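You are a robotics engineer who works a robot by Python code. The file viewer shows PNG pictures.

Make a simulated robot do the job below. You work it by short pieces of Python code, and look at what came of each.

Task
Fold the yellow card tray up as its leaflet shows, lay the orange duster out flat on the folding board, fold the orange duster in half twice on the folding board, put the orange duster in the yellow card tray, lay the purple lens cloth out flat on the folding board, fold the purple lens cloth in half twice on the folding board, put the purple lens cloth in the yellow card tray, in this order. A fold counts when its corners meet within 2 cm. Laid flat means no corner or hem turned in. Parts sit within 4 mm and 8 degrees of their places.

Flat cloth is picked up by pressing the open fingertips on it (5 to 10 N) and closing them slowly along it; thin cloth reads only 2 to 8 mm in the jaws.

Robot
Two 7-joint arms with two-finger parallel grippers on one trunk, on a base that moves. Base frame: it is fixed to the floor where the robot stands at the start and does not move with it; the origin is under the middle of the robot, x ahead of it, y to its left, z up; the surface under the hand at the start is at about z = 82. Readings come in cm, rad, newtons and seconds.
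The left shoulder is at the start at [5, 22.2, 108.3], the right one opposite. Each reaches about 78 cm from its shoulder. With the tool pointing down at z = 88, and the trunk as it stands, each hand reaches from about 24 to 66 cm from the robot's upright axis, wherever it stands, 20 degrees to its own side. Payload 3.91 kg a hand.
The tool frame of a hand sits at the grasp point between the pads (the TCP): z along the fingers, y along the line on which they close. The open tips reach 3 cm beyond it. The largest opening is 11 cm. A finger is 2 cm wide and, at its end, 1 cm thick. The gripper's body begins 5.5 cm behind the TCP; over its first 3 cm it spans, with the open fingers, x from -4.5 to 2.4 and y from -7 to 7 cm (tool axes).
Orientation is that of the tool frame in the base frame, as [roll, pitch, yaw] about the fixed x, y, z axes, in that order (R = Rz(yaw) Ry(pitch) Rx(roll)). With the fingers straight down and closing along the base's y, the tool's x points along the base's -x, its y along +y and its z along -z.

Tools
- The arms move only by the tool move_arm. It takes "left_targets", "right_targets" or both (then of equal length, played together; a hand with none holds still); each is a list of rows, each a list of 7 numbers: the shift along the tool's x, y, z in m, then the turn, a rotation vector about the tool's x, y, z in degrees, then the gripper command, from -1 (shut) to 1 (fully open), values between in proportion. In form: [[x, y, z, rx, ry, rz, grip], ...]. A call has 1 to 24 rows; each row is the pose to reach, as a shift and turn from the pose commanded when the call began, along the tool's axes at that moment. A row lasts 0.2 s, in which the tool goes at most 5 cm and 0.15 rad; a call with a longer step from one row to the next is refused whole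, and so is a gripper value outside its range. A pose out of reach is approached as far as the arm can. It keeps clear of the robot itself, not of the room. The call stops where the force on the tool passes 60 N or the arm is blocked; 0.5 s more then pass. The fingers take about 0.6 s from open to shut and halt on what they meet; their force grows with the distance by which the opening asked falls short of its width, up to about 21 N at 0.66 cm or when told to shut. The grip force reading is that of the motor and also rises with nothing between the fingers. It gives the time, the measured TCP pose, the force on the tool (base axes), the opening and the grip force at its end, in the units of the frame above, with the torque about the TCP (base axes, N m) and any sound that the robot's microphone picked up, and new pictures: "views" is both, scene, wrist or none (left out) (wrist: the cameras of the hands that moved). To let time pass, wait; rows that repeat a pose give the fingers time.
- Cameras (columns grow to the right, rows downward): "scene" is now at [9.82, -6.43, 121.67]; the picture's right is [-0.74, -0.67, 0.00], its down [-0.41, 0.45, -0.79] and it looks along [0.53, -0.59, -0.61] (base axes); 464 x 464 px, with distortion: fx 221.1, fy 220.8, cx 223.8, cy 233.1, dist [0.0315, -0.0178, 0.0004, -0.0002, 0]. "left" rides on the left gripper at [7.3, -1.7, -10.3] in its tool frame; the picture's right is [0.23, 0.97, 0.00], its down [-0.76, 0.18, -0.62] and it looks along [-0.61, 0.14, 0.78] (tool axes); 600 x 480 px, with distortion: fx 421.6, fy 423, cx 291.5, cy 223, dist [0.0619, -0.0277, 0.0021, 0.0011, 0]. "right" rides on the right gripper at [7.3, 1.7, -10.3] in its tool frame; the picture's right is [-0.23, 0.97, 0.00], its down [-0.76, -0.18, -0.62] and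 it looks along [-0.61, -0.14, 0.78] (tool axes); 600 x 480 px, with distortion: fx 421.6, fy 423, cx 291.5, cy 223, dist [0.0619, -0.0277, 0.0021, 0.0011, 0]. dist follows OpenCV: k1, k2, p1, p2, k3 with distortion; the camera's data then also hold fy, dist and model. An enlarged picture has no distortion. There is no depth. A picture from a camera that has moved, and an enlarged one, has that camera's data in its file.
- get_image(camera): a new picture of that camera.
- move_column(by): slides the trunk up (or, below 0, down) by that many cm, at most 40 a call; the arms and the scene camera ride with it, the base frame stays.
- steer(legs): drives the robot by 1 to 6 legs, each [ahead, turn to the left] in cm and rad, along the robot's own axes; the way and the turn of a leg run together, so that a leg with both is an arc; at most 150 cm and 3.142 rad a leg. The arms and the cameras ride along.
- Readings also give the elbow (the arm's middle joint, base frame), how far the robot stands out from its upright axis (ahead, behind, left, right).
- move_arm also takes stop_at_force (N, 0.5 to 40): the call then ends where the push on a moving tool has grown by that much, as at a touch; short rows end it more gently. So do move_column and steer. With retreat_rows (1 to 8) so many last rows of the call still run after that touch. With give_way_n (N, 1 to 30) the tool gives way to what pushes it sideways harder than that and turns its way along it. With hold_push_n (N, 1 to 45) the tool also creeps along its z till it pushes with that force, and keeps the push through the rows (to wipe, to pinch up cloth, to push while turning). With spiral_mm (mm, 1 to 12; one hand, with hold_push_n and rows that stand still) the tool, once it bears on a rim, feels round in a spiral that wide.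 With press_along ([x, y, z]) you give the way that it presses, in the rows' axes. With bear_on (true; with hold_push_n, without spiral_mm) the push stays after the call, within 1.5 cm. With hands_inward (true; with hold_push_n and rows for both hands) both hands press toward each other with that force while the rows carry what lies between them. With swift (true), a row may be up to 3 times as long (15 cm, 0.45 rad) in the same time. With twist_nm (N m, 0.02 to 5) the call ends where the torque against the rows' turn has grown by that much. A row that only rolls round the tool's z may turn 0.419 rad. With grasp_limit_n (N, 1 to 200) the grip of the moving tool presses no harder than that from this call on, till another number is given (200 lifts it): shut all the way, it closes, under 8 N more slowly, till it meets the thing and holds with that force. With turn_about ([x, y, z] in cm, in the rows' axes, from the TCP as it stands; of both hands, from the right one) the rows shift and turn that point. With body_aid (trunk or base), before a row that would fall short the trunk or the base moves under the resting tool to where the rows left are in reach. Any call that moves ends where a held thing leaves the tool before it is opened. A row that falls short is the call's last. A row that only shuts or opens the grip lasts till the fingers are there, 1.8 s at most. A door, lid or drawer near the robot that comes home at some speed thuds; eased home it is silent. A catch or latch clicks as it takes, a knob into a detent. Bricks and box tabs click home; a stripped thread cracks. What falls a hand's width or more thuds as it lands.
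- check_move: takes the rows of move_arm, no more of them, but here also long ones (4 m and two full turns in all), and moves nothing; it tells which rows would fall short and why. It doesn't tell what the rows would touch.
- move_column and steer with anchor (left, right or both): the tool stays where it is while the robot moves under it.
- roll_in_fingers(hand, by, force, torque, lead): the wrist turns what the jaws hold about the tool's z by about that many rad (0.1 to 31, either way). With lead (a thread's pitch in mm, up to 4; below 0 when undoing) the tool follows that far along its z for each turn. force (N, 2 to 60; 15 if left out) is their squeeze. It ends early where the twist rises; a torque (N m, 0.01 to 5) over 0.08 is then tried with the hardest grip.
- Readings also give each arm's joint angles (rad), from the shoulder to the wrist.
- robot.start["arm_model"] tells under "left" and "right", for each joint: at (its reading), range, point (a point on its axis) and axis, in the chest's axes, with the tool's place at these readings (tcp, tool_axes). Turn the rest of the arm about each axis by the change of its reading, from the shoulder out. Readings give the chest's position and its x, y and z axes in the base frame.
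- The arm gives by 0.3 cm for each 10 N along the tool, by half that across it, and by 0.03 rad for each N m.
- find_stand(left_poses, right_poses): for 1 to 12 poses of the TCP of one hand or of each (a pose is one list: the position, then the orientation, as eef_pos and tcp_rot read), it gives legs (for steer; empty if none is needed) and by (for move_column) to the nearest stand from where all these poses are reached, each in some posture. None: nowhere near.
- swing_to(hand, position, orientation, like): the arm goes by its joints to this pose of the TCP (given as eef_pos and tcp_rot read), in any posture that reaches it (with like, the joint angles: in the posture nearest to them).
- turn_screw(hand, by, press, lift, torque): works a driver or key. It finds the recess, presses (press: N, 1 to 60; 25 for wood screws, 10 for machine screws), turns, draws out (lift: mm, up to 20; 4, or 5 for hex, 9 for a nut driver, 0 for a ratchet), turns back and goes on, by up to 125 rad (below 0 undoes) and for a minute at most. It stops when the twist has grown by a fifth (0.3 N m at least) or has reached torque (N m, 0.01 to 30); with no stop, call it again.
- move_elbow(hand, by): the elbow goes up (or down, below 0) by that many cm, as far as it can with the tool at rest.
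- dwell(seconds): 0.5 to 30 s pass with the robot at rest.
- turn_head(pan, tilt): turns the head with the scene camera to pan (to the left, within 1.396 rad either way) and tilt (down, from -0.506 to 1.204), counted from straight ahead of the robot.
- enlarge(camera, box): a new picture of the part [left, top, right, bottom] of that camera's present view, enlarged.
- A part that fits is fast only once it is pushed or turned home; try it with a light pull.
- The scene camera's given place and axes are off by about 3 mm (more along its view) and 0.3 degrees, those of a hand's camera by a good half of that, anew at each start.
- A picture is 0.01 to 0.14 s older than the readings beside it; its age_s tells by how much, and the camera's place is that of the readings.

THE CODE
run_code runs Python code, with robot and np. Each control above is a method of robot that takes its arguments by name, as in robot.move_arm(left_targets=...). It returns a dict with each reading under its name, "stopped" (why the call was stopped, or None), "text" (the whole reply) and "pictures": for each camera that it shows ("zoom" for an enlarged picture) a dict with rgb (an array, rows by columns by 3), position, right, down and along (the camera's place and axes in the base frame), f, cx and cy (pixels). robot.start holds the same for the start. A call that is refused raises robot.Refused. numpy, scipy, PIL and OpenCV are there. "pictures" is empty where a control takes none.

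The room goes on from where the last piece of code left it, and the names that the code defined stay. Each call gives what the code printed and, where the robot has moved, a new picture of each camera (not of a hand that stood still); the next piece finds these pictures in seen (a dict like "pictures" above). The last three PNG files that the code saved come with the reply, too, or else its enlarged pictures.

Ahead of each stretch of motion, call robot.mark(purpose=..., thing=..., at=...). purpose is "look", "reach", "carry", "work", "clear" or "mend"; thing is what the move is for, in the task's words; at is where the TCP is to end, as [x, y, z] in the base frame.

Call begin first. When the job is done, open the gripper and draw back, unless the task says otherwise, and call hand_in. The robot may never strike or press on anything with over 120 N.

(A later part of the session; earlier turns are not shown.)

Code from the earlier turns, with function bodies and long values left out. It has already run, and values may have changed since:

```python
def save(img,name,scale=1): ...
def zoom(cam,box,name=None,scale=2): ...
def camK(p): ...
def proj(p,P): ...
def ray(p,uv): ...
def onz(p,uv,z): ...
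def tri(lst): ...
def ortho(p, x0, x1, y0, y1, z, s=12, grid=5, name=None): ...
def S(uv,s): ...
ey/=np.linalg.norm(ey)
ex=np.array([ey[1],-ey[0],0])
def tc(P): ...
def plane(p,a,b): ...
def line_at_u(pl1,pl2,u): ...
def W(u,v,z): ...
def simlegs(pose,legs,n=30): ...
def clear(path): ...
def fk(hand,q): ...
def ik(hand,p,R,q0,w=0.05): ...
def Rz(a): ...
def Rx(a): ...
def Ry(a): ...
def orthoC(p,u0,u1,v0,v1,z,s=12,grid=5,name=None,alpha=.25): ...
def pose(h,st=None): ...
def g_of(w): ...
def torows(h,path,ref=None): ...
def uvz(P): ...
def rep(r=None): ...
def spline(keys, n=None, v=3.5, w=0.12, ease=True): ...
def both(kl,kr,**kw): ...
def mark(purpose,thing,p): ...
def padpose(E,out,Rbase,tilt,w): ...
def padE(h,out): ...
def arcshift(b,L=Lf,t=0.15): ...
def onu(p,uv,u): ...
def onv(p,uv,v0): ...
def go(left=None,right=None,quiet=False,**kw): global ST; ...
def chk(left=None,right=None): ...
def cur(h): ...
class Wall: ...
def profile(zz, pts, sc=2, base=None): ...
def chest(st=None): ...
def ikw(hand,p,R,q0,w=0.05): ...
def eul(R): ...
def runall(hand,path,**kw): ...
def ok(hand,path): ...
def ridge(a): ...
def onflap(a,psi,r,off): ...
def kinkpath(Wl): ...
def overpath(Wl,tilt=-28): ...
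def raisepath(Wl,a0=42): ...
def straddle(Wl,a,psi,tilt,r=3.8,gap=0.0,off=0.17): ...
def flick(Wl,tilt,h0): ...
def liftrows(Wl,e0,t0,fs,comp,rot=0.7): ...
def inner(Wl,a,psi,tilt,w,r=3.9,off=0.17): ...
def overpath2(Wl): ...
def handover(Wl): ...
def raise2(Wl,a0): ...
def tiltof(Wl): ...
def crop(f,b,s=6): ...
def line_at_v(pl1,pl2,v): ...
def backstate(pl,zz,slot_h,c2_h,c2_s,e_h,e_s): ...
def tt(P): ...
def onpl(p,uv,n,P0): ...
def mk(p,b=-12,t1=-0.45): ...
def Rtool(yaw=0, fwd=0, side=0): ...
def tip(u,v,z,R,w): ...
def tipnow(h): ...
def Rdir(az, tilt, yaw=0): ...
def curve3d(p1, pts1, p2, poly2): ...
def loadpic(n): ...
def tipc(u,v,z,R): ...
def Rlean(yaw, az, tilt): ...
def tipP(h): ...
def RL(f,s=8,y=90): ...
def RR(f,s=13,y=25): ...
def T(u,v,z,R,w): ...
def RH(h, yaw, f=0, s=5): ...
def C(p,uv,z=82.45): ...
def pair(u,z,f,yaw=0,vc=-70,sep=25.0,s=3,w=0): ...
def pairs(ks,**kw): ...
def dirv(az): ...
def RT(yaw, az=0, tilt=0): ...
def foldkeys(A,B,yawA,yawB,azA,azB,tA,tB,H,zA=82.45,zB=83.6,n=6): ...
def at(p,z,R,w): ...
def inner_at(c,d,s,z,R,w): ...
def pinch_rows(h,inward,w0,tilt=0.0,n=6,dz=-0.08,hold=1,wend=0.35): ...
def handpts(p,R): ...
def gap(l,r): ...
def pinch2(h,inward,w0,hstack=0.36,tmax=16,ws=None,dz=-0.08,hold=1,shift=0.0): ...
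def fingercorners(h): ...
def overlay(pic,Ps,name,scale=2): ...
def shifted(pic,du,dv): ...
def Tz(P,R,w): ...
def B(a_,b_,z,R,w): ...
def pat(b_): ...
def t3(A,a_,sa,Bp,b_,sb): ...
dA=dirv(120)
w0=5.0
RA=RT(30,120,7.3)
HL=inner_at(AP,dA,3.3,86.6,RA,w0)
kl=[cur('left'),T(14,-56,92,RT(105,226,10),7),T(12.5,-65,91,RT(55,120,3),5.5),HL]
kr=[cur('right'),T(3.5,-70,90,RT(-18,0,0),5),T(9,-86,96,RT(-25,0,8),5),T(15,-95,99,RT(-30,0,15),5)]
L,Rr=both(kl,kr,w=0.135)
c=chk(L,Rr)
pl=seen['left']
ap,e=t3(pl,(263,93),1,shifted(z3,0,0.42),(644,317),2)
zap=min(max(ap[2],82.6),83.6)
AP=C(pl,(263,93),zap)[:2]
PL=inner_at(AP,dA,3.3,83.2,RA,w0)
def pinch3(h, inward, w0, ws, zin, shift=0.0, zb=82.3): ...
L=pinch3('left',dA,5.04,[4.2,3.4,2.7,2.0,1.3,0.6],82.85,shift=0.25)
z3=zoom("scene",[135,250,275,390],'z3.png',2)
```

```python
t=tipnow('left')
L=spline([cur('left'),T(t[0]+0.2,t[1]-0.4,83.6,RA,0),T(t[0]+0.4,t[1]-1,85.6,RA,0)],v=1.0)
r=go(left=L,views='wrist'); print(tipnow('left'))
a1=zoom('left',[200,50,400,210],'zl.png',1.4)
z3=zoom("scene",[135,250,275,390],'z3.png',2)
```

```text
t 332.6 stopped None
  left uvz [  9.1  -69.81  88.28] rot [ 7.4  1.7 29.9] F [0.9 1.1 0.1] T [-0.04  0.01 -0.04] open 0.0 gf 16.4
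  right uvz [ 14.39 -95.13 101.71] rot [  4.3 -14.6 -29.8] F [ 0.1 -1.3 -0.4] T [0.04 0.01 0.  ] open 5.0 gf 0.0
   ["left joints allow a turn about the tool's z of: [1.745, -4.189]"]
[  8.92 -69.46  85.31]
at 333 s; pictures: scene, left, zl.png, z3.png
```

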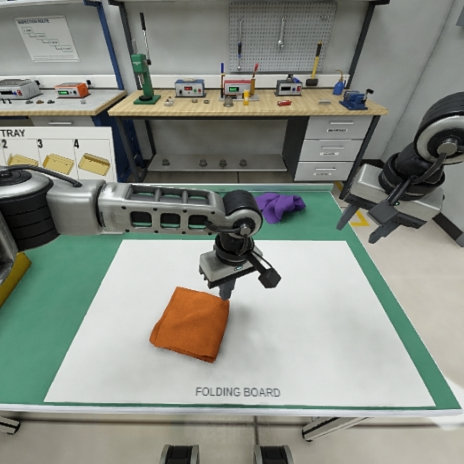

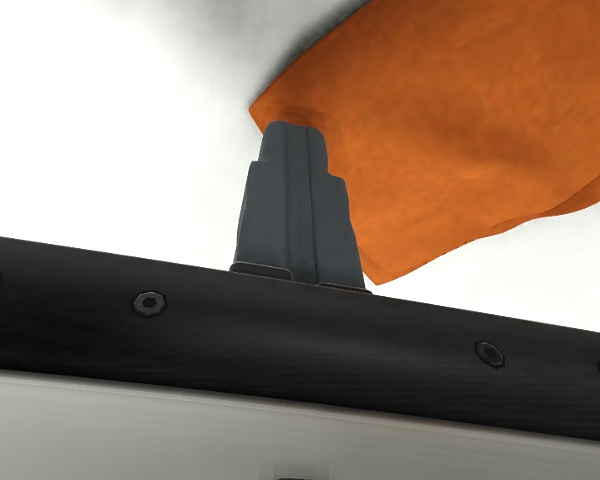

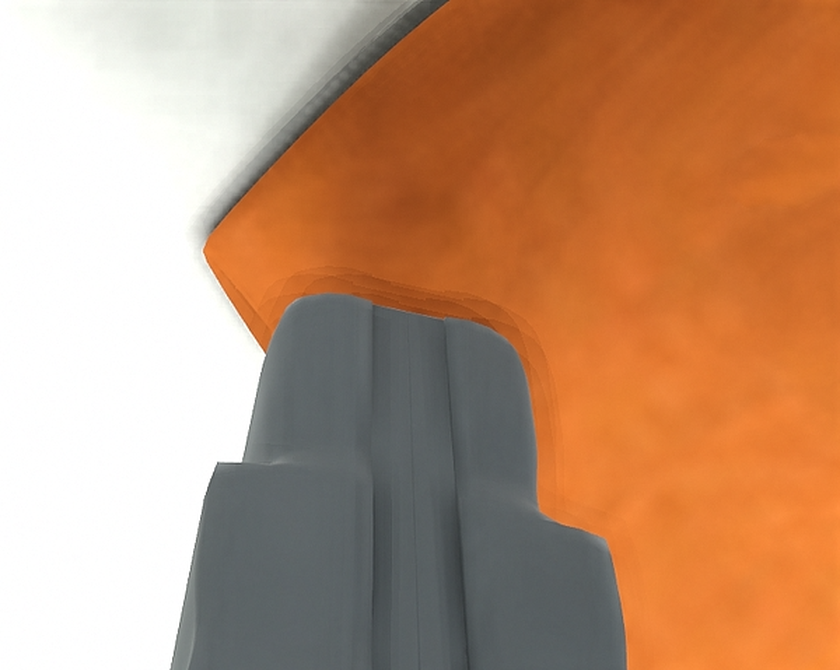

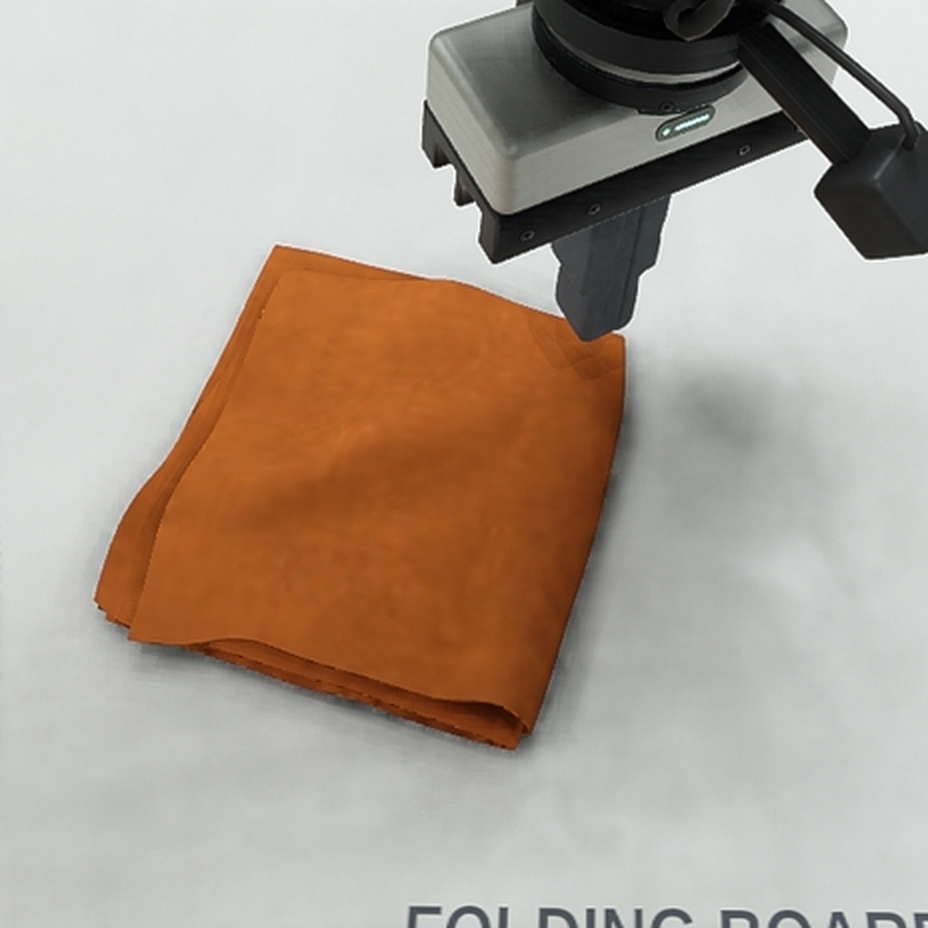

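```python
pl=seen['left'];zs=shifted(z3,0,0.42)
fl,e=t3(pl,(377,285),1,zs,(276,245),2);print('far-left',fl,e,C(zs,(276/2,245/2),83.4))
o1=C(zs,(99/2,608/2),82.4);sp=C(zs,(531/2,735/2),82.5);ap=C(zs,(625/2,337/2),82.6);print(o1,sp,ap)
av=(o1-sp)[:2]/np.linalg.norm((o1-sp)[:2]);bv=np.array([av[1],-av[0]]);print(av,np.degrees(np.arctan2(bv[1],bv[0])))
azK=np.degrees(np.arctan2(-(av+bv)[1],-(av+bv)[0]))%360;dK=dirv(azK);print(azK)
FK=C(zs,(276/2,245/2),83.4)[:2]
RK=RT(azK-90,azK,7)
HL=inner_at(FK,dK,3.7,86.8,RK,5.4)
L=spline([cur('left'),T(11,-65,88.5,RT(60,150,4),4),HL],w=0.135); print(len(L)); c=chk(L,None)
if 'every row' in c['text']:
    mark('mend','orange duster',HL[0])
    r=go(left=L,views='wrist')
    z3=zoom("scene",[135,250,275,390],'z3.png',2)
    a1=zoom('left',[170,20,450,244],'zl.png',1.4)
```

```text
far-left [ 13.28 -58.09  82.63] 0.06 [ 12.84 -58.27  83.4 ]
[  0.66 -54.64  82.4 ] [ -2.86 -67.86  82.5 ] [  9.65 -70.77  82.6 ]
[0.25729867 0.96633193] -14.909834815654015
210.09016518434598
16
every row is in reach
t 336.7 stopped None
  left uvz [ 12.18 -58.5   89.43] rot [  4.3   7.2 120.1] F [0.1 0.2 0.7] T [-0.01  0.01  0.  ] open 5.46 gf 0.1
  right uvz [ 14.39 -95.13 101.71] rot [  4.3 -14.6 -29.8] F [1.4 0.3 0.2] T [-0.03 -0.01  0.  ] open 5.0 gf 0.1
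   ["left joints allow a turn about the tool's z of: [2.967, -2.793]"]
at 337 s; pictures: scene, left, z3.png, zl.png
```

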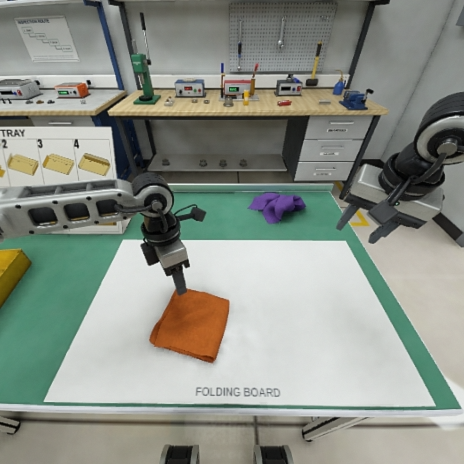

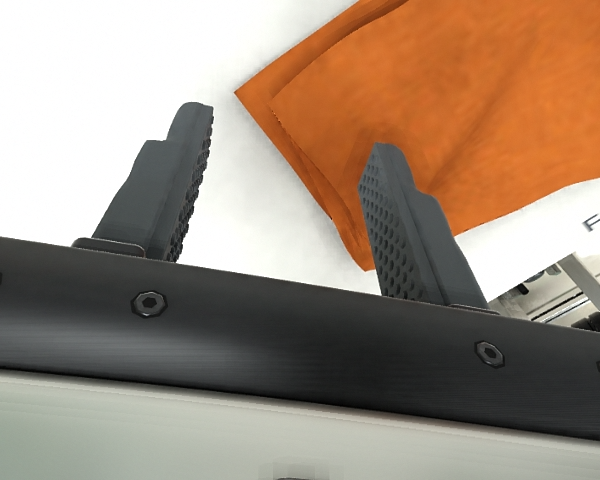

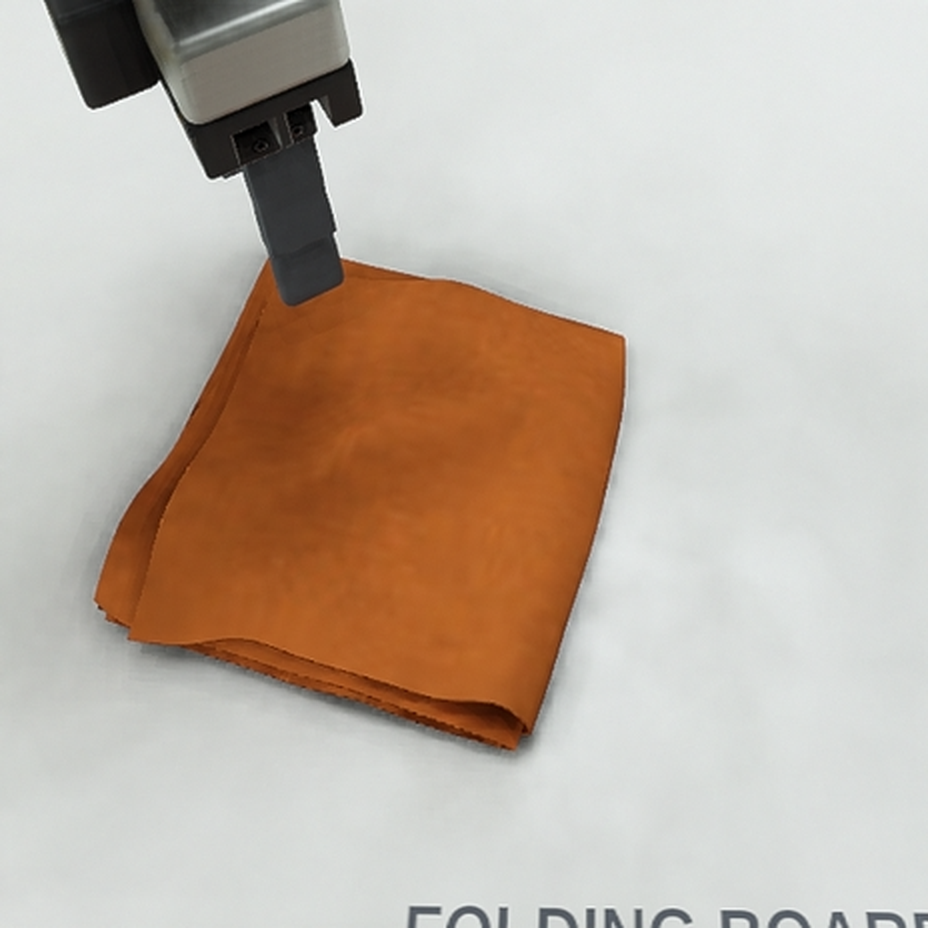

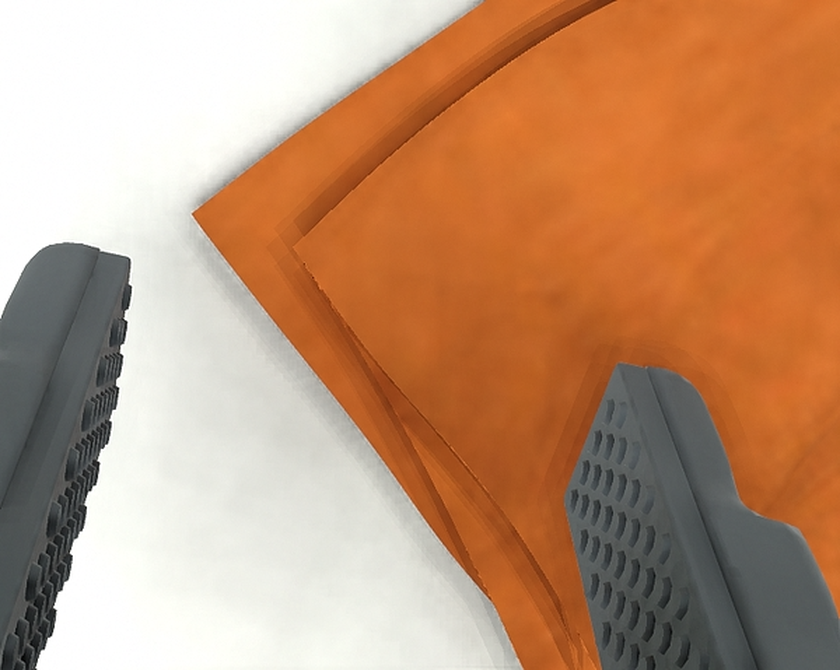

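```python
print('lower',t3(a1,(192,213),1.4,zs,(276,245),2), t3(a1,(192,213),1.4,pl,(377,285),1))
print('upper',t3(a1,(293,246),1.4,zs,(283,271),2))
print(uvz(a1['position']))
```

```text
lower (array([ 13.52, -58.  ,  82.37]), 0.01) (array([ 13.43, -57.89,  82.32]), 0.1)
upper (array([ 12.23, -58.56,  82.65]), 0.05)
[ 18.23 -63.54  99.51]
at 337 s; pictures: none, as the robot has not moved
```

```python
FK=np.array([13.45,-57.95]); w0=4.6
RK=RT(azK-90,azK,2.6)
cK=FK+dK*(1.15+w0/2)
PL=at(cK,83.3,RK,w0)
L=spline([cur('left'),at(cK,85,RK,w0),PL],v=1.5)
r=go(left=L,quiet=True)
r=go(left=[L[-1]]*4,hold_push_n=8,views='wrist'); print(tipnow('left'))
zA=zoom("scene",[135,270,245,380],'zA.png',2)
save(r['pictures']['left']['rgb'],'p0.png')
```

```text
t 339.1 stopped None
  left uvz [ 10.39 -59.62  85.65] rot [  1.6   2.4 120. ] F [-0.1  0.4 10. ] T [ 0.1  -0.07  0.04] open 4.6 gf 0.2
  right uvz [ 14.33 -95.13 101.71] rot [  4.3 -14.7 -29.8] F [ 0.6 -1.  -0.5] T [ 0.   -0.01 -0.02] open 5.0 gf 0.1
   ["left joints allow a turn about the tool's z of: [3.142, -2.793]"]
[ 10.28 -59.67  82.65]
at 339 s; pictures: scene, left, zA.png, p0.png
```

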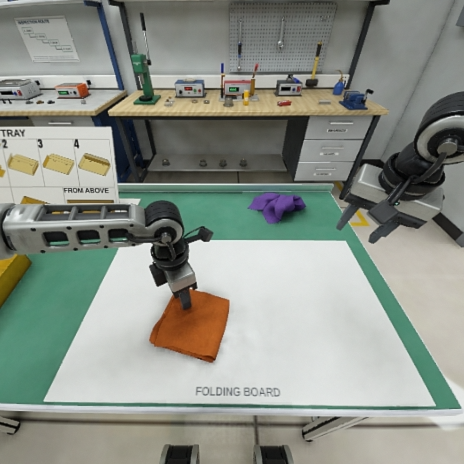

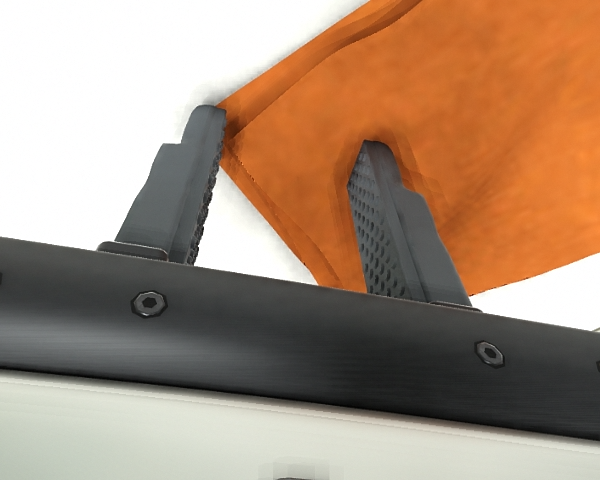

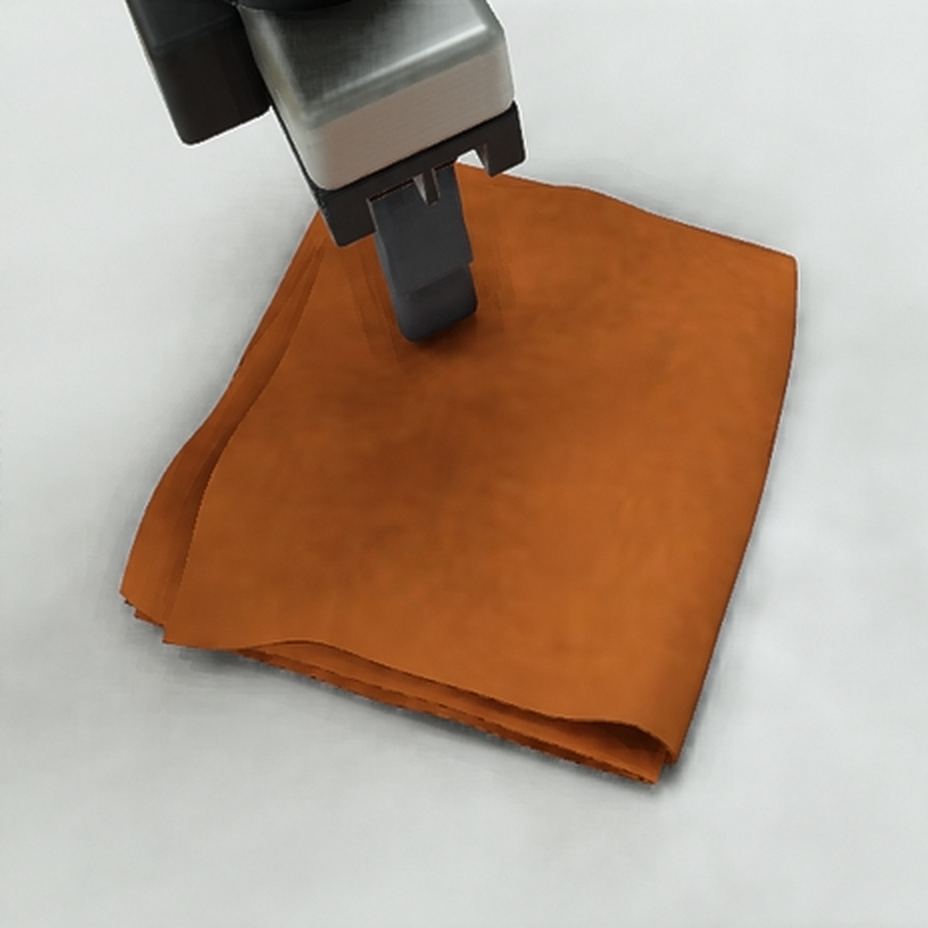

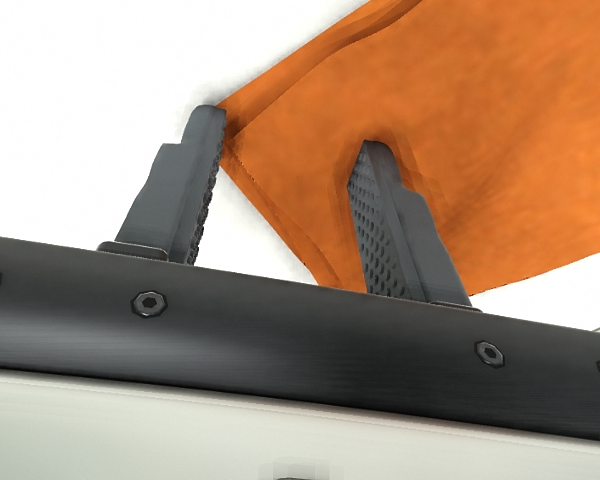

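```python
def close_rows(h,d2,w0,ws,fix=-1,dz=0.0):
    # fix=-1: the outer finger (on the -d side) stays; +1: the inner; 0: centre
    p,R=pose(h)[:2]; d=d2[0]*ex+d2[1]*ey; d=np.array([d[0],d[1],0.]); d/=np.linalg.norm(d)
    return [(p+fix*d*(w0-max(w,0.3))/2+np.array([0,0,dz]),R,g_of(w)) for w in ws]
L=close_rows('left',dK,4.6,[4.1,3.5,3.0])
r=go(left=L,views='wrist'); print(tipnow('left'))
zB=zoom("scene",[135,270,245,380],'zB.png',2)
save(r['pictures']['left']['rgb'],'p0.png')
```

```text
t 340.3 stopped None
  left uvz [ 11.02 -59.27  85.63] rot [  1.9   2.4 120.1] F [-2.2 -0.5  8. ] T [0.03 0.09 0.02] open 3.06 gf 0.3
  right uvz [ 14.33 -95.15 101.73] rot [  4.3 -14.7 -29.8] F [-0.3 -0.3 -0.1] T [0.   0.03 0.01] open 5.0 gf 0.1
   ["left joints allow a turn about the tool's z of: [3.142, -2.793]"]
[ 10.9  -59.32  82.63]
at 340 s; pictures: scene, left, zB.png, p0.png
```

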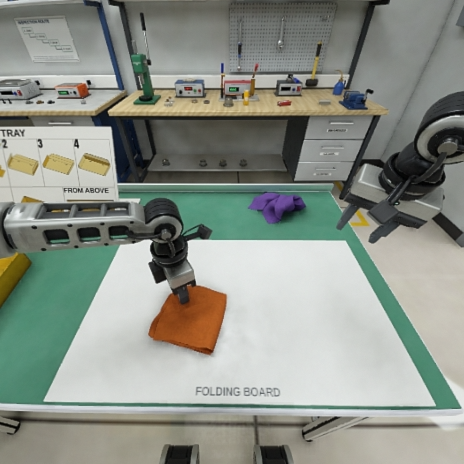

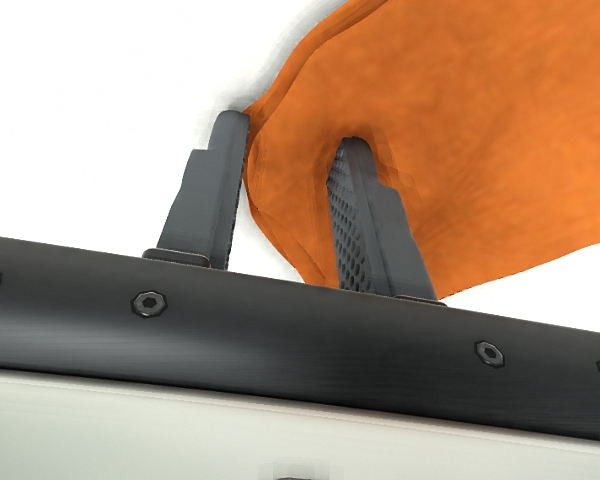

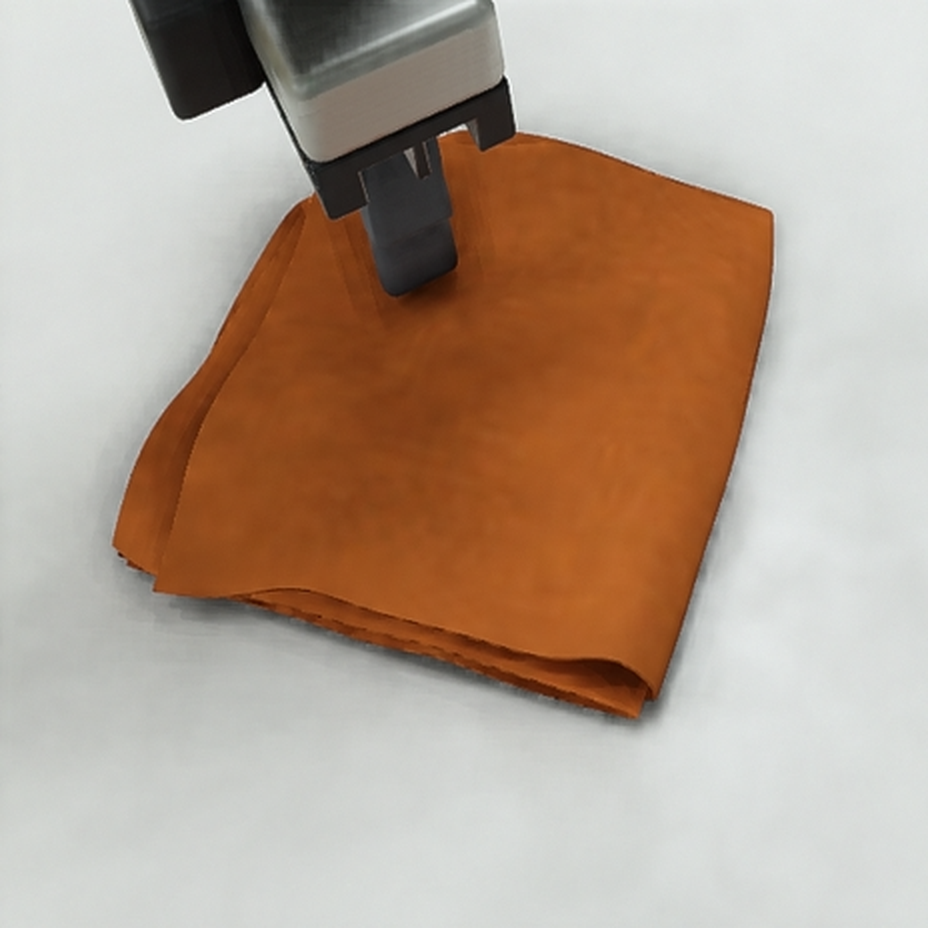

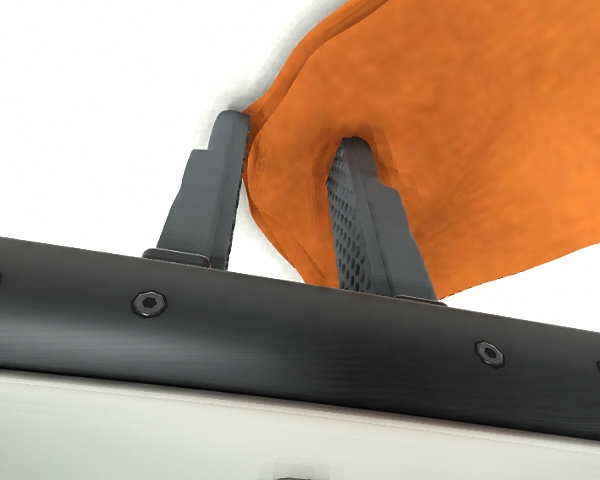

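```python
L=close_rows('left',dK,3.0,[2.4,1.8,1.2,0],fix=0)
r=go(left=L+[L[-1]],views='wrist'); print(tipnow('left'))
a1=zoom('left',[200,50,400,210],'zl.png',1.4)
zB=zoom("scene",[135,260,245,370],'zB.png',2)
```

```text
t 342.4 stopped None
  left uvz [ 11.03 -59.31  85.66] rot [  2.    2.7 120. ] F [-0.5 -0.3  8.7] T [0.05 0.11 0.05] open 0.41 gf 21.5
  right uvz [ 14.34 -95.14 101.73] rot [  4.3 -14.6 -29.8] F [-0.3 -0.8 -0.4] T [0.05 0.01 0.01] open 5.0 gf 0.1
   ["left joints allow a turn about the tool's z of: [3.142, -2.793]"]
[ 10.89 -59.36  82.66]
at 342 s; pictures: scene, left, zl.png, zB.png
```

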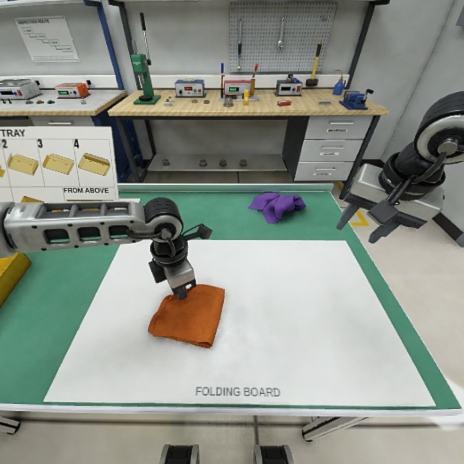

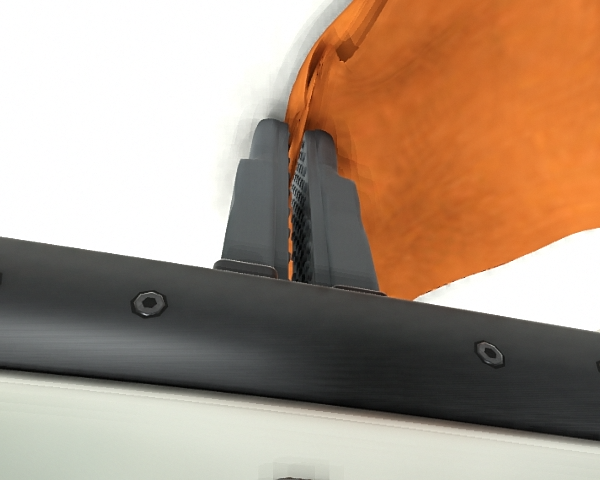

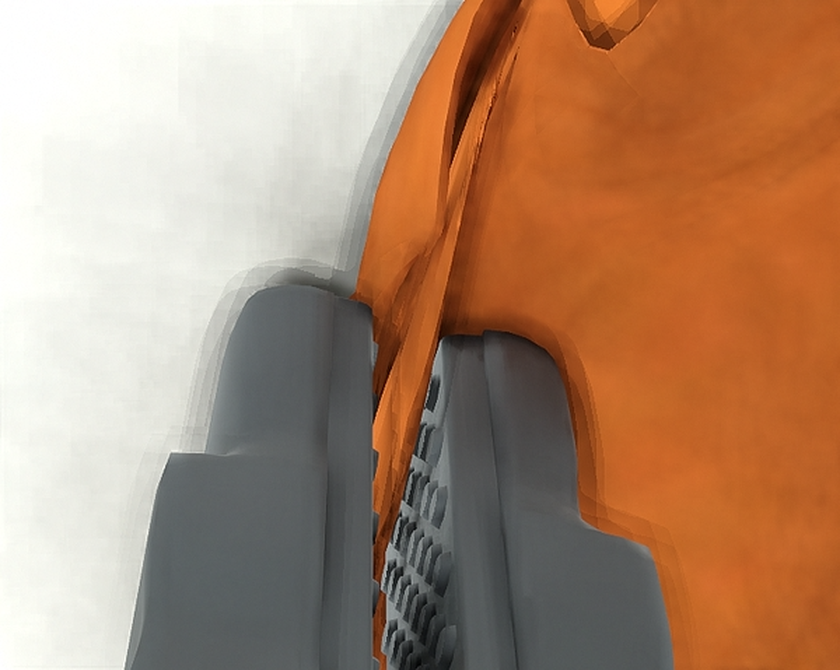

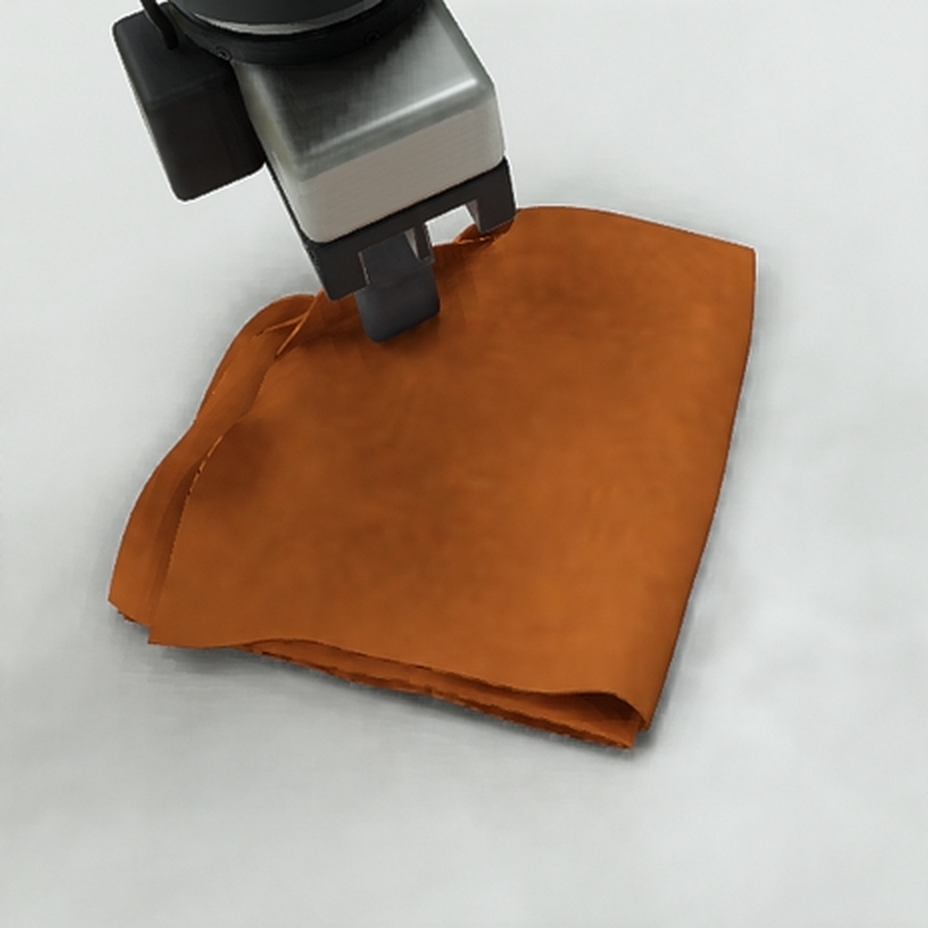

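```python
t=tipnow('left')
kl=[cur('left'),T(t[0]+0.5,t[1]+0.3,85.5,RK,0),T(15,-56.5,92.5,RT(127,215,6),0),T(21,-52,98.5,RT(135,45,0),0)]
L=spline(kl,v=2.4); c=chk(L+[T(4,-69,84.2,RT(135,45,25),0)],None)
if 'every row' in c['text']:
    r=go(left=L,views='wrist'); print(tipnow('left'))
    zB=zoom("scene",[100,190,220,310],'zB.png',2)
```

```text
every row is in reach
t 345.3 stopped None
  left uvz [ 21.1  -52.01 101.14] rot [  0.6   0.  134.8] F [ 0.3 -0.2 -0.8] T [ 0.    0.   -0.05] open 0.38 gf 20.6
  right uvz [ 14.39 -95.14 101.7 ] rot [  4.3 -14.6 -29.8] F [0.1 1.2 0.2] T [-0.02  0.01  0.01] open 5.0 gf 0.0
   ["left joints allow a turn about the tool's z of: [2.967, -2.967]"]
[ 21.07 -52.    98.14]
at 346 s; pictures: scene, left, zB.png
```

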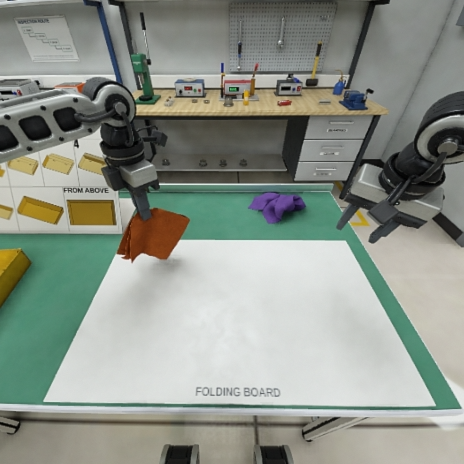

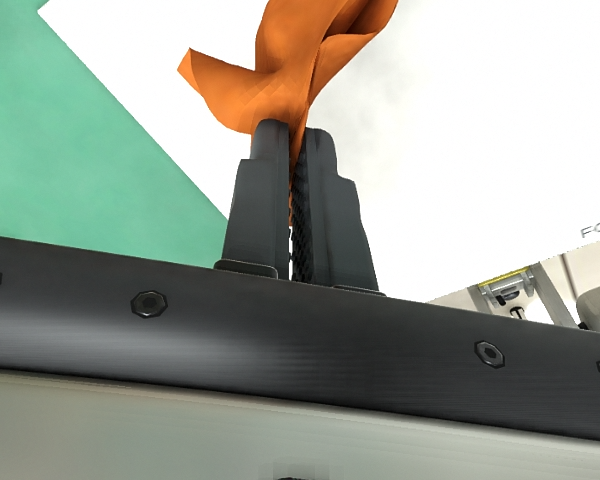

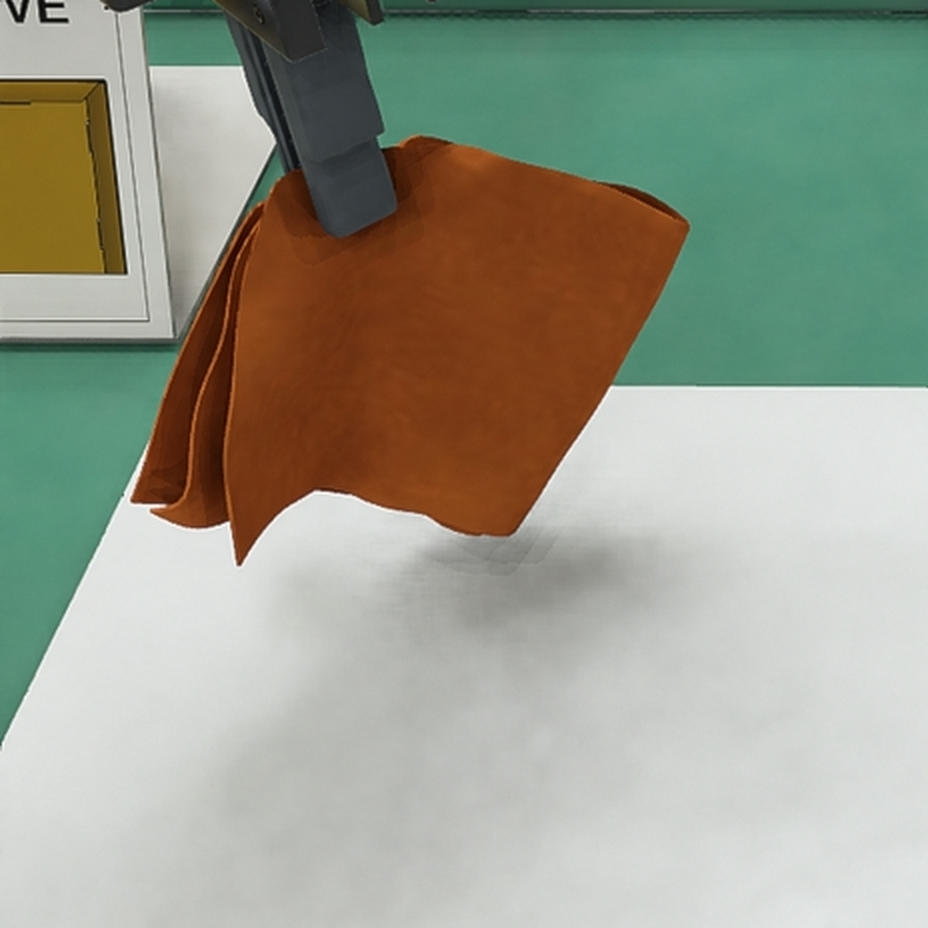

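```python
d=dirv(232);S0=np.array([21.07,-52.0])
kl=[cur('left')]+[at(S0+d*s,z,RT(y,52,t),0) for s,z,y,t in [(3.5,95.3,137,10),(9,92.3,140,22),(14,89.4,142,28),(22,86,142,30),(27,84.3,142,30)]]
L=spline(kl,v=2.2); print(len(L)); c=chk(L,None)
if 'every row' in c['text']:
    r=go(left=L,views='wrist'); print(tipnow('left'))
    zB=zoom("scene",[140,240,280,380],'zB.png',2)
```

```text
19
every row is in reach
t 350.5 stopped None
  left uvz [  3.48 -74.44  86.53] rot [-12.2 -36.7 138. ] F [ 0.6 -0.5  0.4] T [ 0.    0.04 -0.02] open 0.37 gf 21.4
  right uvz [ 14.39 -95.13 101.7 ] rot [  4.3 -14.6 -29.8] F [-0.6 -1.2  0.3] T [-0.01 -0.03  0.02] open 5.0 gf 0.1
   ["left joints allow a turn about the tool's z of: [4.189, -1.92]"]
[  4.38 -73.26  83.92]
at 351 s; pictures: scene, left, zB.png
```

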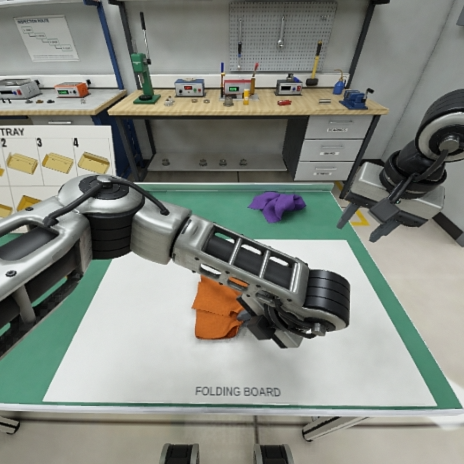

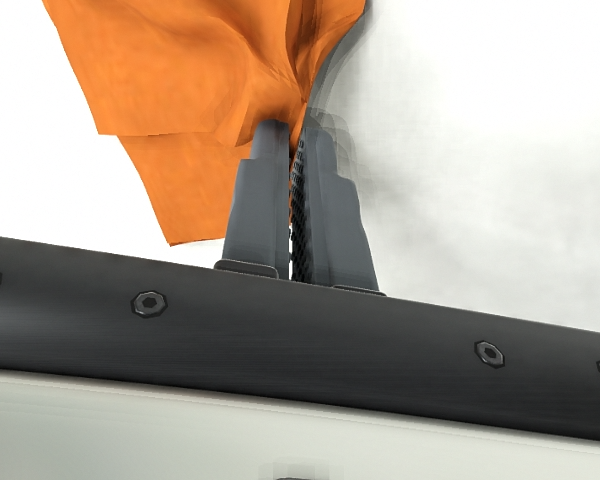

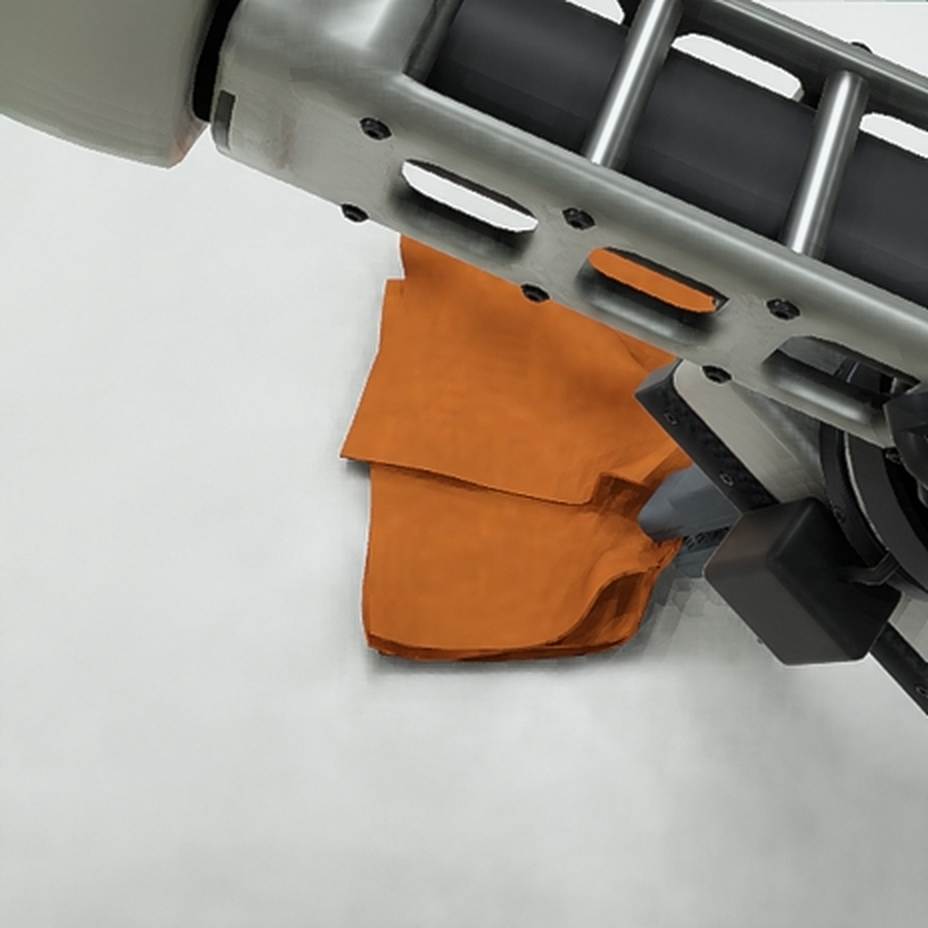

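```python
a1=zoom('left',[30,0,390,288],'zl.png',1.5)
zB=zoom("scene",[180,265,260,345],'zB.png',2)
```

```text
at 351 s; pictures: zl.png, zB.png
```

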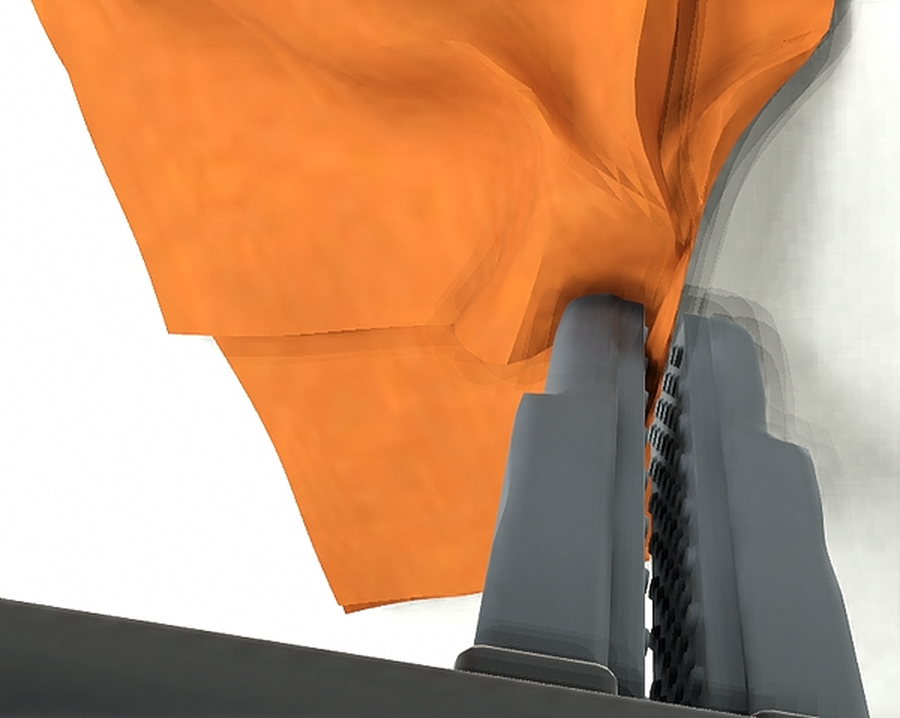

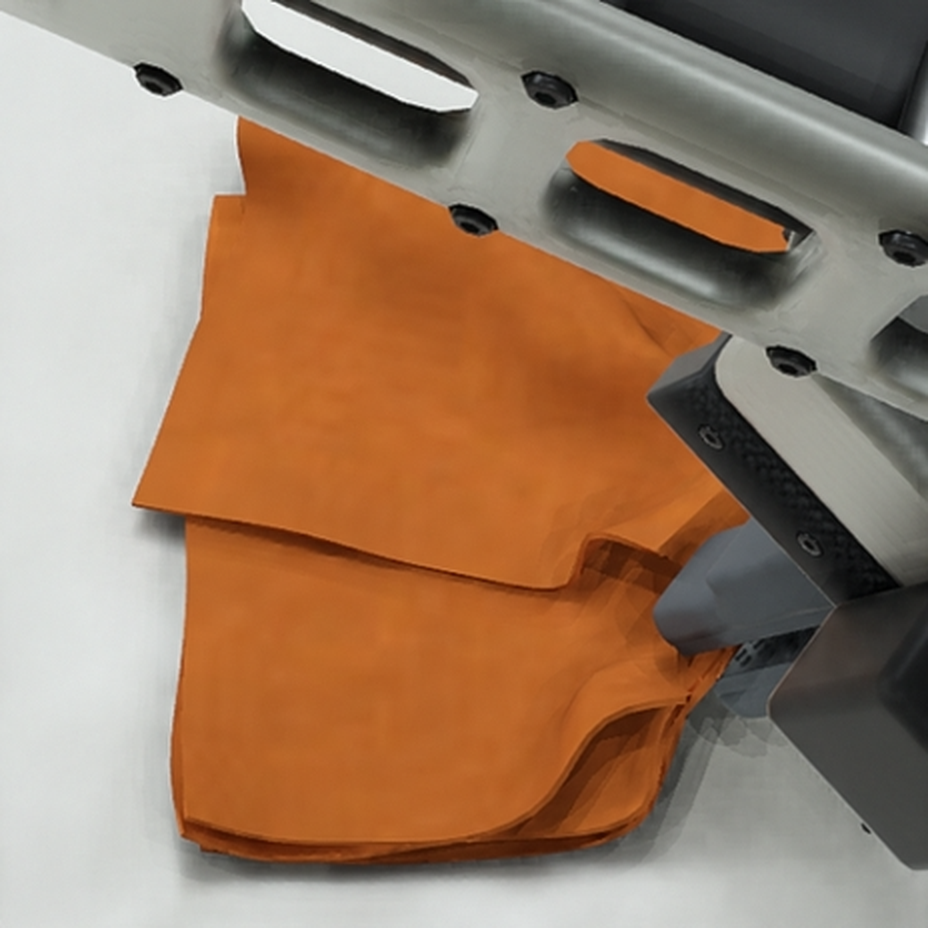

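```python
t=tipnow('left')[:2]; Re=RT(142,52,30)
k1=at(t+d*0.3,84.6,Re,2.0);k2=at(t+d*1.2,85.6,Re,4.5)
L=[k1,k2]+spline([k2,at(t+d*2.0,89.5,RT(140,52,22),5),T(7,-64,95,RT(125,52,5),5),T(9,-54,96,RT(115,270,15),5)],v=3)
c=chk(L,None)
if 'every row' in c['text']:
    mark('clear','orange duster',L[-1][0])
    r=go(left=L,views='wrist'); print(tipnow('left'))
    zB=zoom("scene",[165,245,275,355],'zB.png',2)
```

```text
every row is in reach
t 354.0 stopped None
  left uvz [  9.17 -53.18  98.59] rot [ -9.3  15.2 114.4] F [ 0.5 -0.1  0. ] T [0.01 0.02 0.01] open 4.98 gf 0.1
  right uvz [ 14.39 -95.14 101.7 ] rot [  4.3 -14.6 -29.8] F [0.2 0.4 0. ] T [-0.01 -0.    0.01] open 5.0 gf 0.0
   ["left joints allow a turn about the tool's z of: [2.793, -2.967]"]
[  9.16 -53.95  95.69]
at 354 s; pictures: scene, left, zB.png
```

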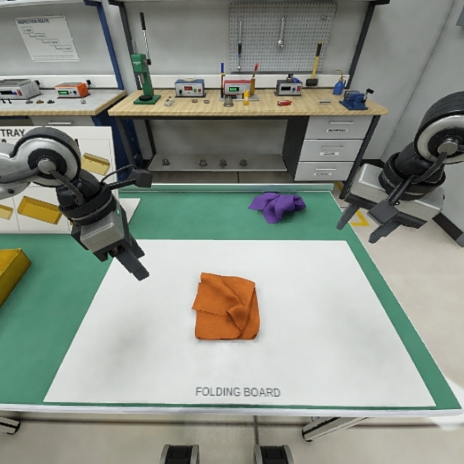

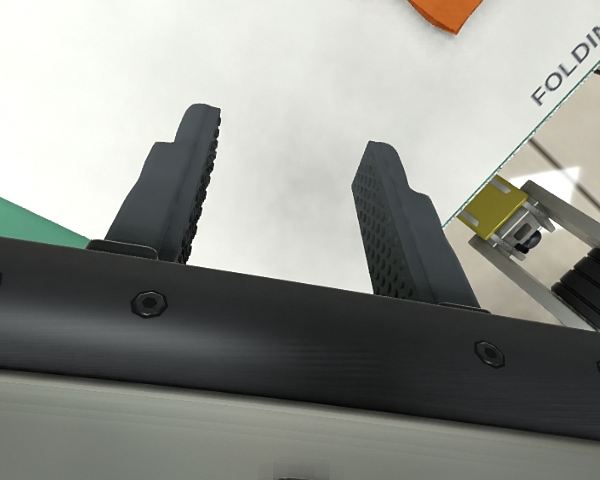

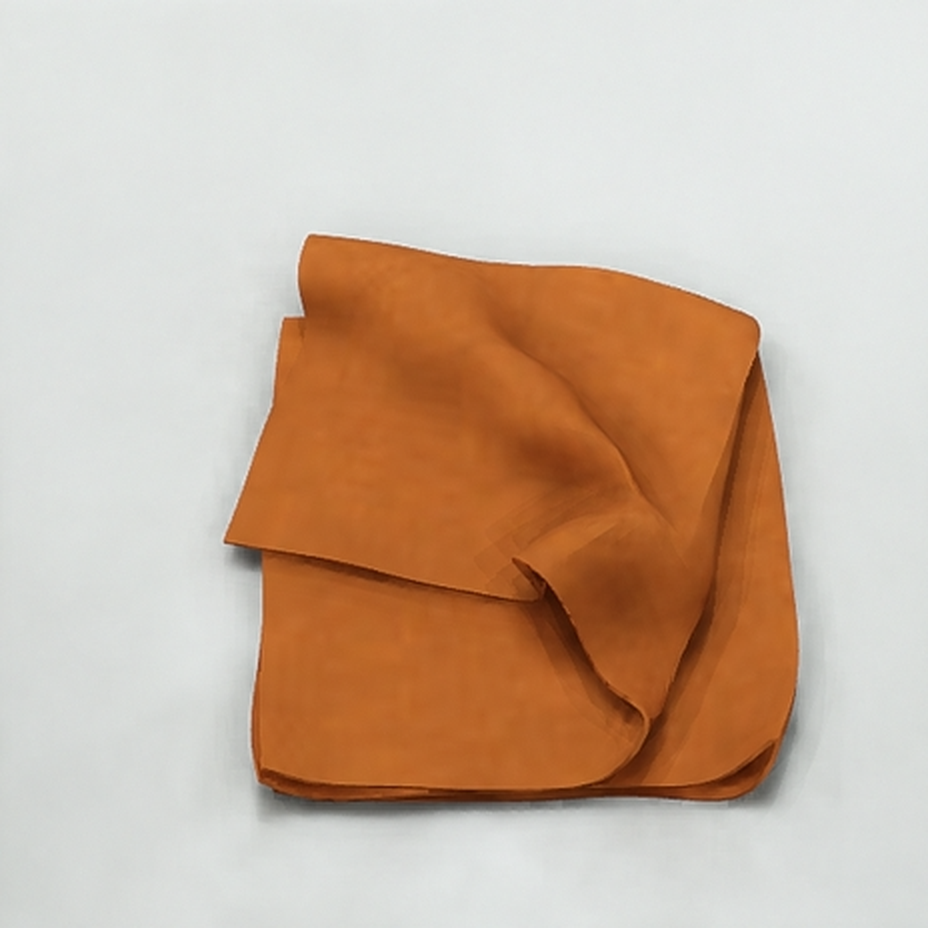

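```python
zs=shifted(zB,0,0.42)
orthoC(zs,-4,20,-82,-56,83,s=32,name='o.png')
c1=C(zs,(225/2,543/2),83.3);print(c1,C(zs,(262/2,775/2),83),C(zs,(515/2,560/2),85),C(zs,(778/2,742/2),84))
azC=302;dC=dirv(azC);RCn=RT(azC-90,azC,8)
HL=inner_at(c1[:2],dC,2.6,88,RCn,4.6)
L=spline([cur('left'),HL],w=0.135);print(len(L)); c=chk(L,None)
if 'every row' in c['text']:
    mark('mend','orange duster',HL[0])
    r=go(left=L,views='wrist')
    zB2=zoom("scene",[165,245,275,355],'zB.png',2)
```

```text
[  7.06 -62.43  83.3 ] [  1.28 -63.9   83.  ] [  5.7  -69.96  85.  ] [  1.65 -76.16  84.  ]
17
every row is in reach
t 357.7 stopped None
  left uvz [  7.09 -62.29  90.57] rot [   2.7  -10.4 -147.8] F [-0.4  0.6 -0.3] T [ 0.   -0.05  0.  ] open 4.68 gf 0.0
  right uvz [ 14.39 -95.13 101.71] rot [  4.3 -14.6 -29.8] F [ 0.2  0.6 -0.4] T [0.   0.03 0.02] open 5.0 gf 0.0
   ["left joints allow a turn about the tool's z of: [5.061, -1.047]"]
at 358 s; pictures: scene, left, o.png, zB.png
```

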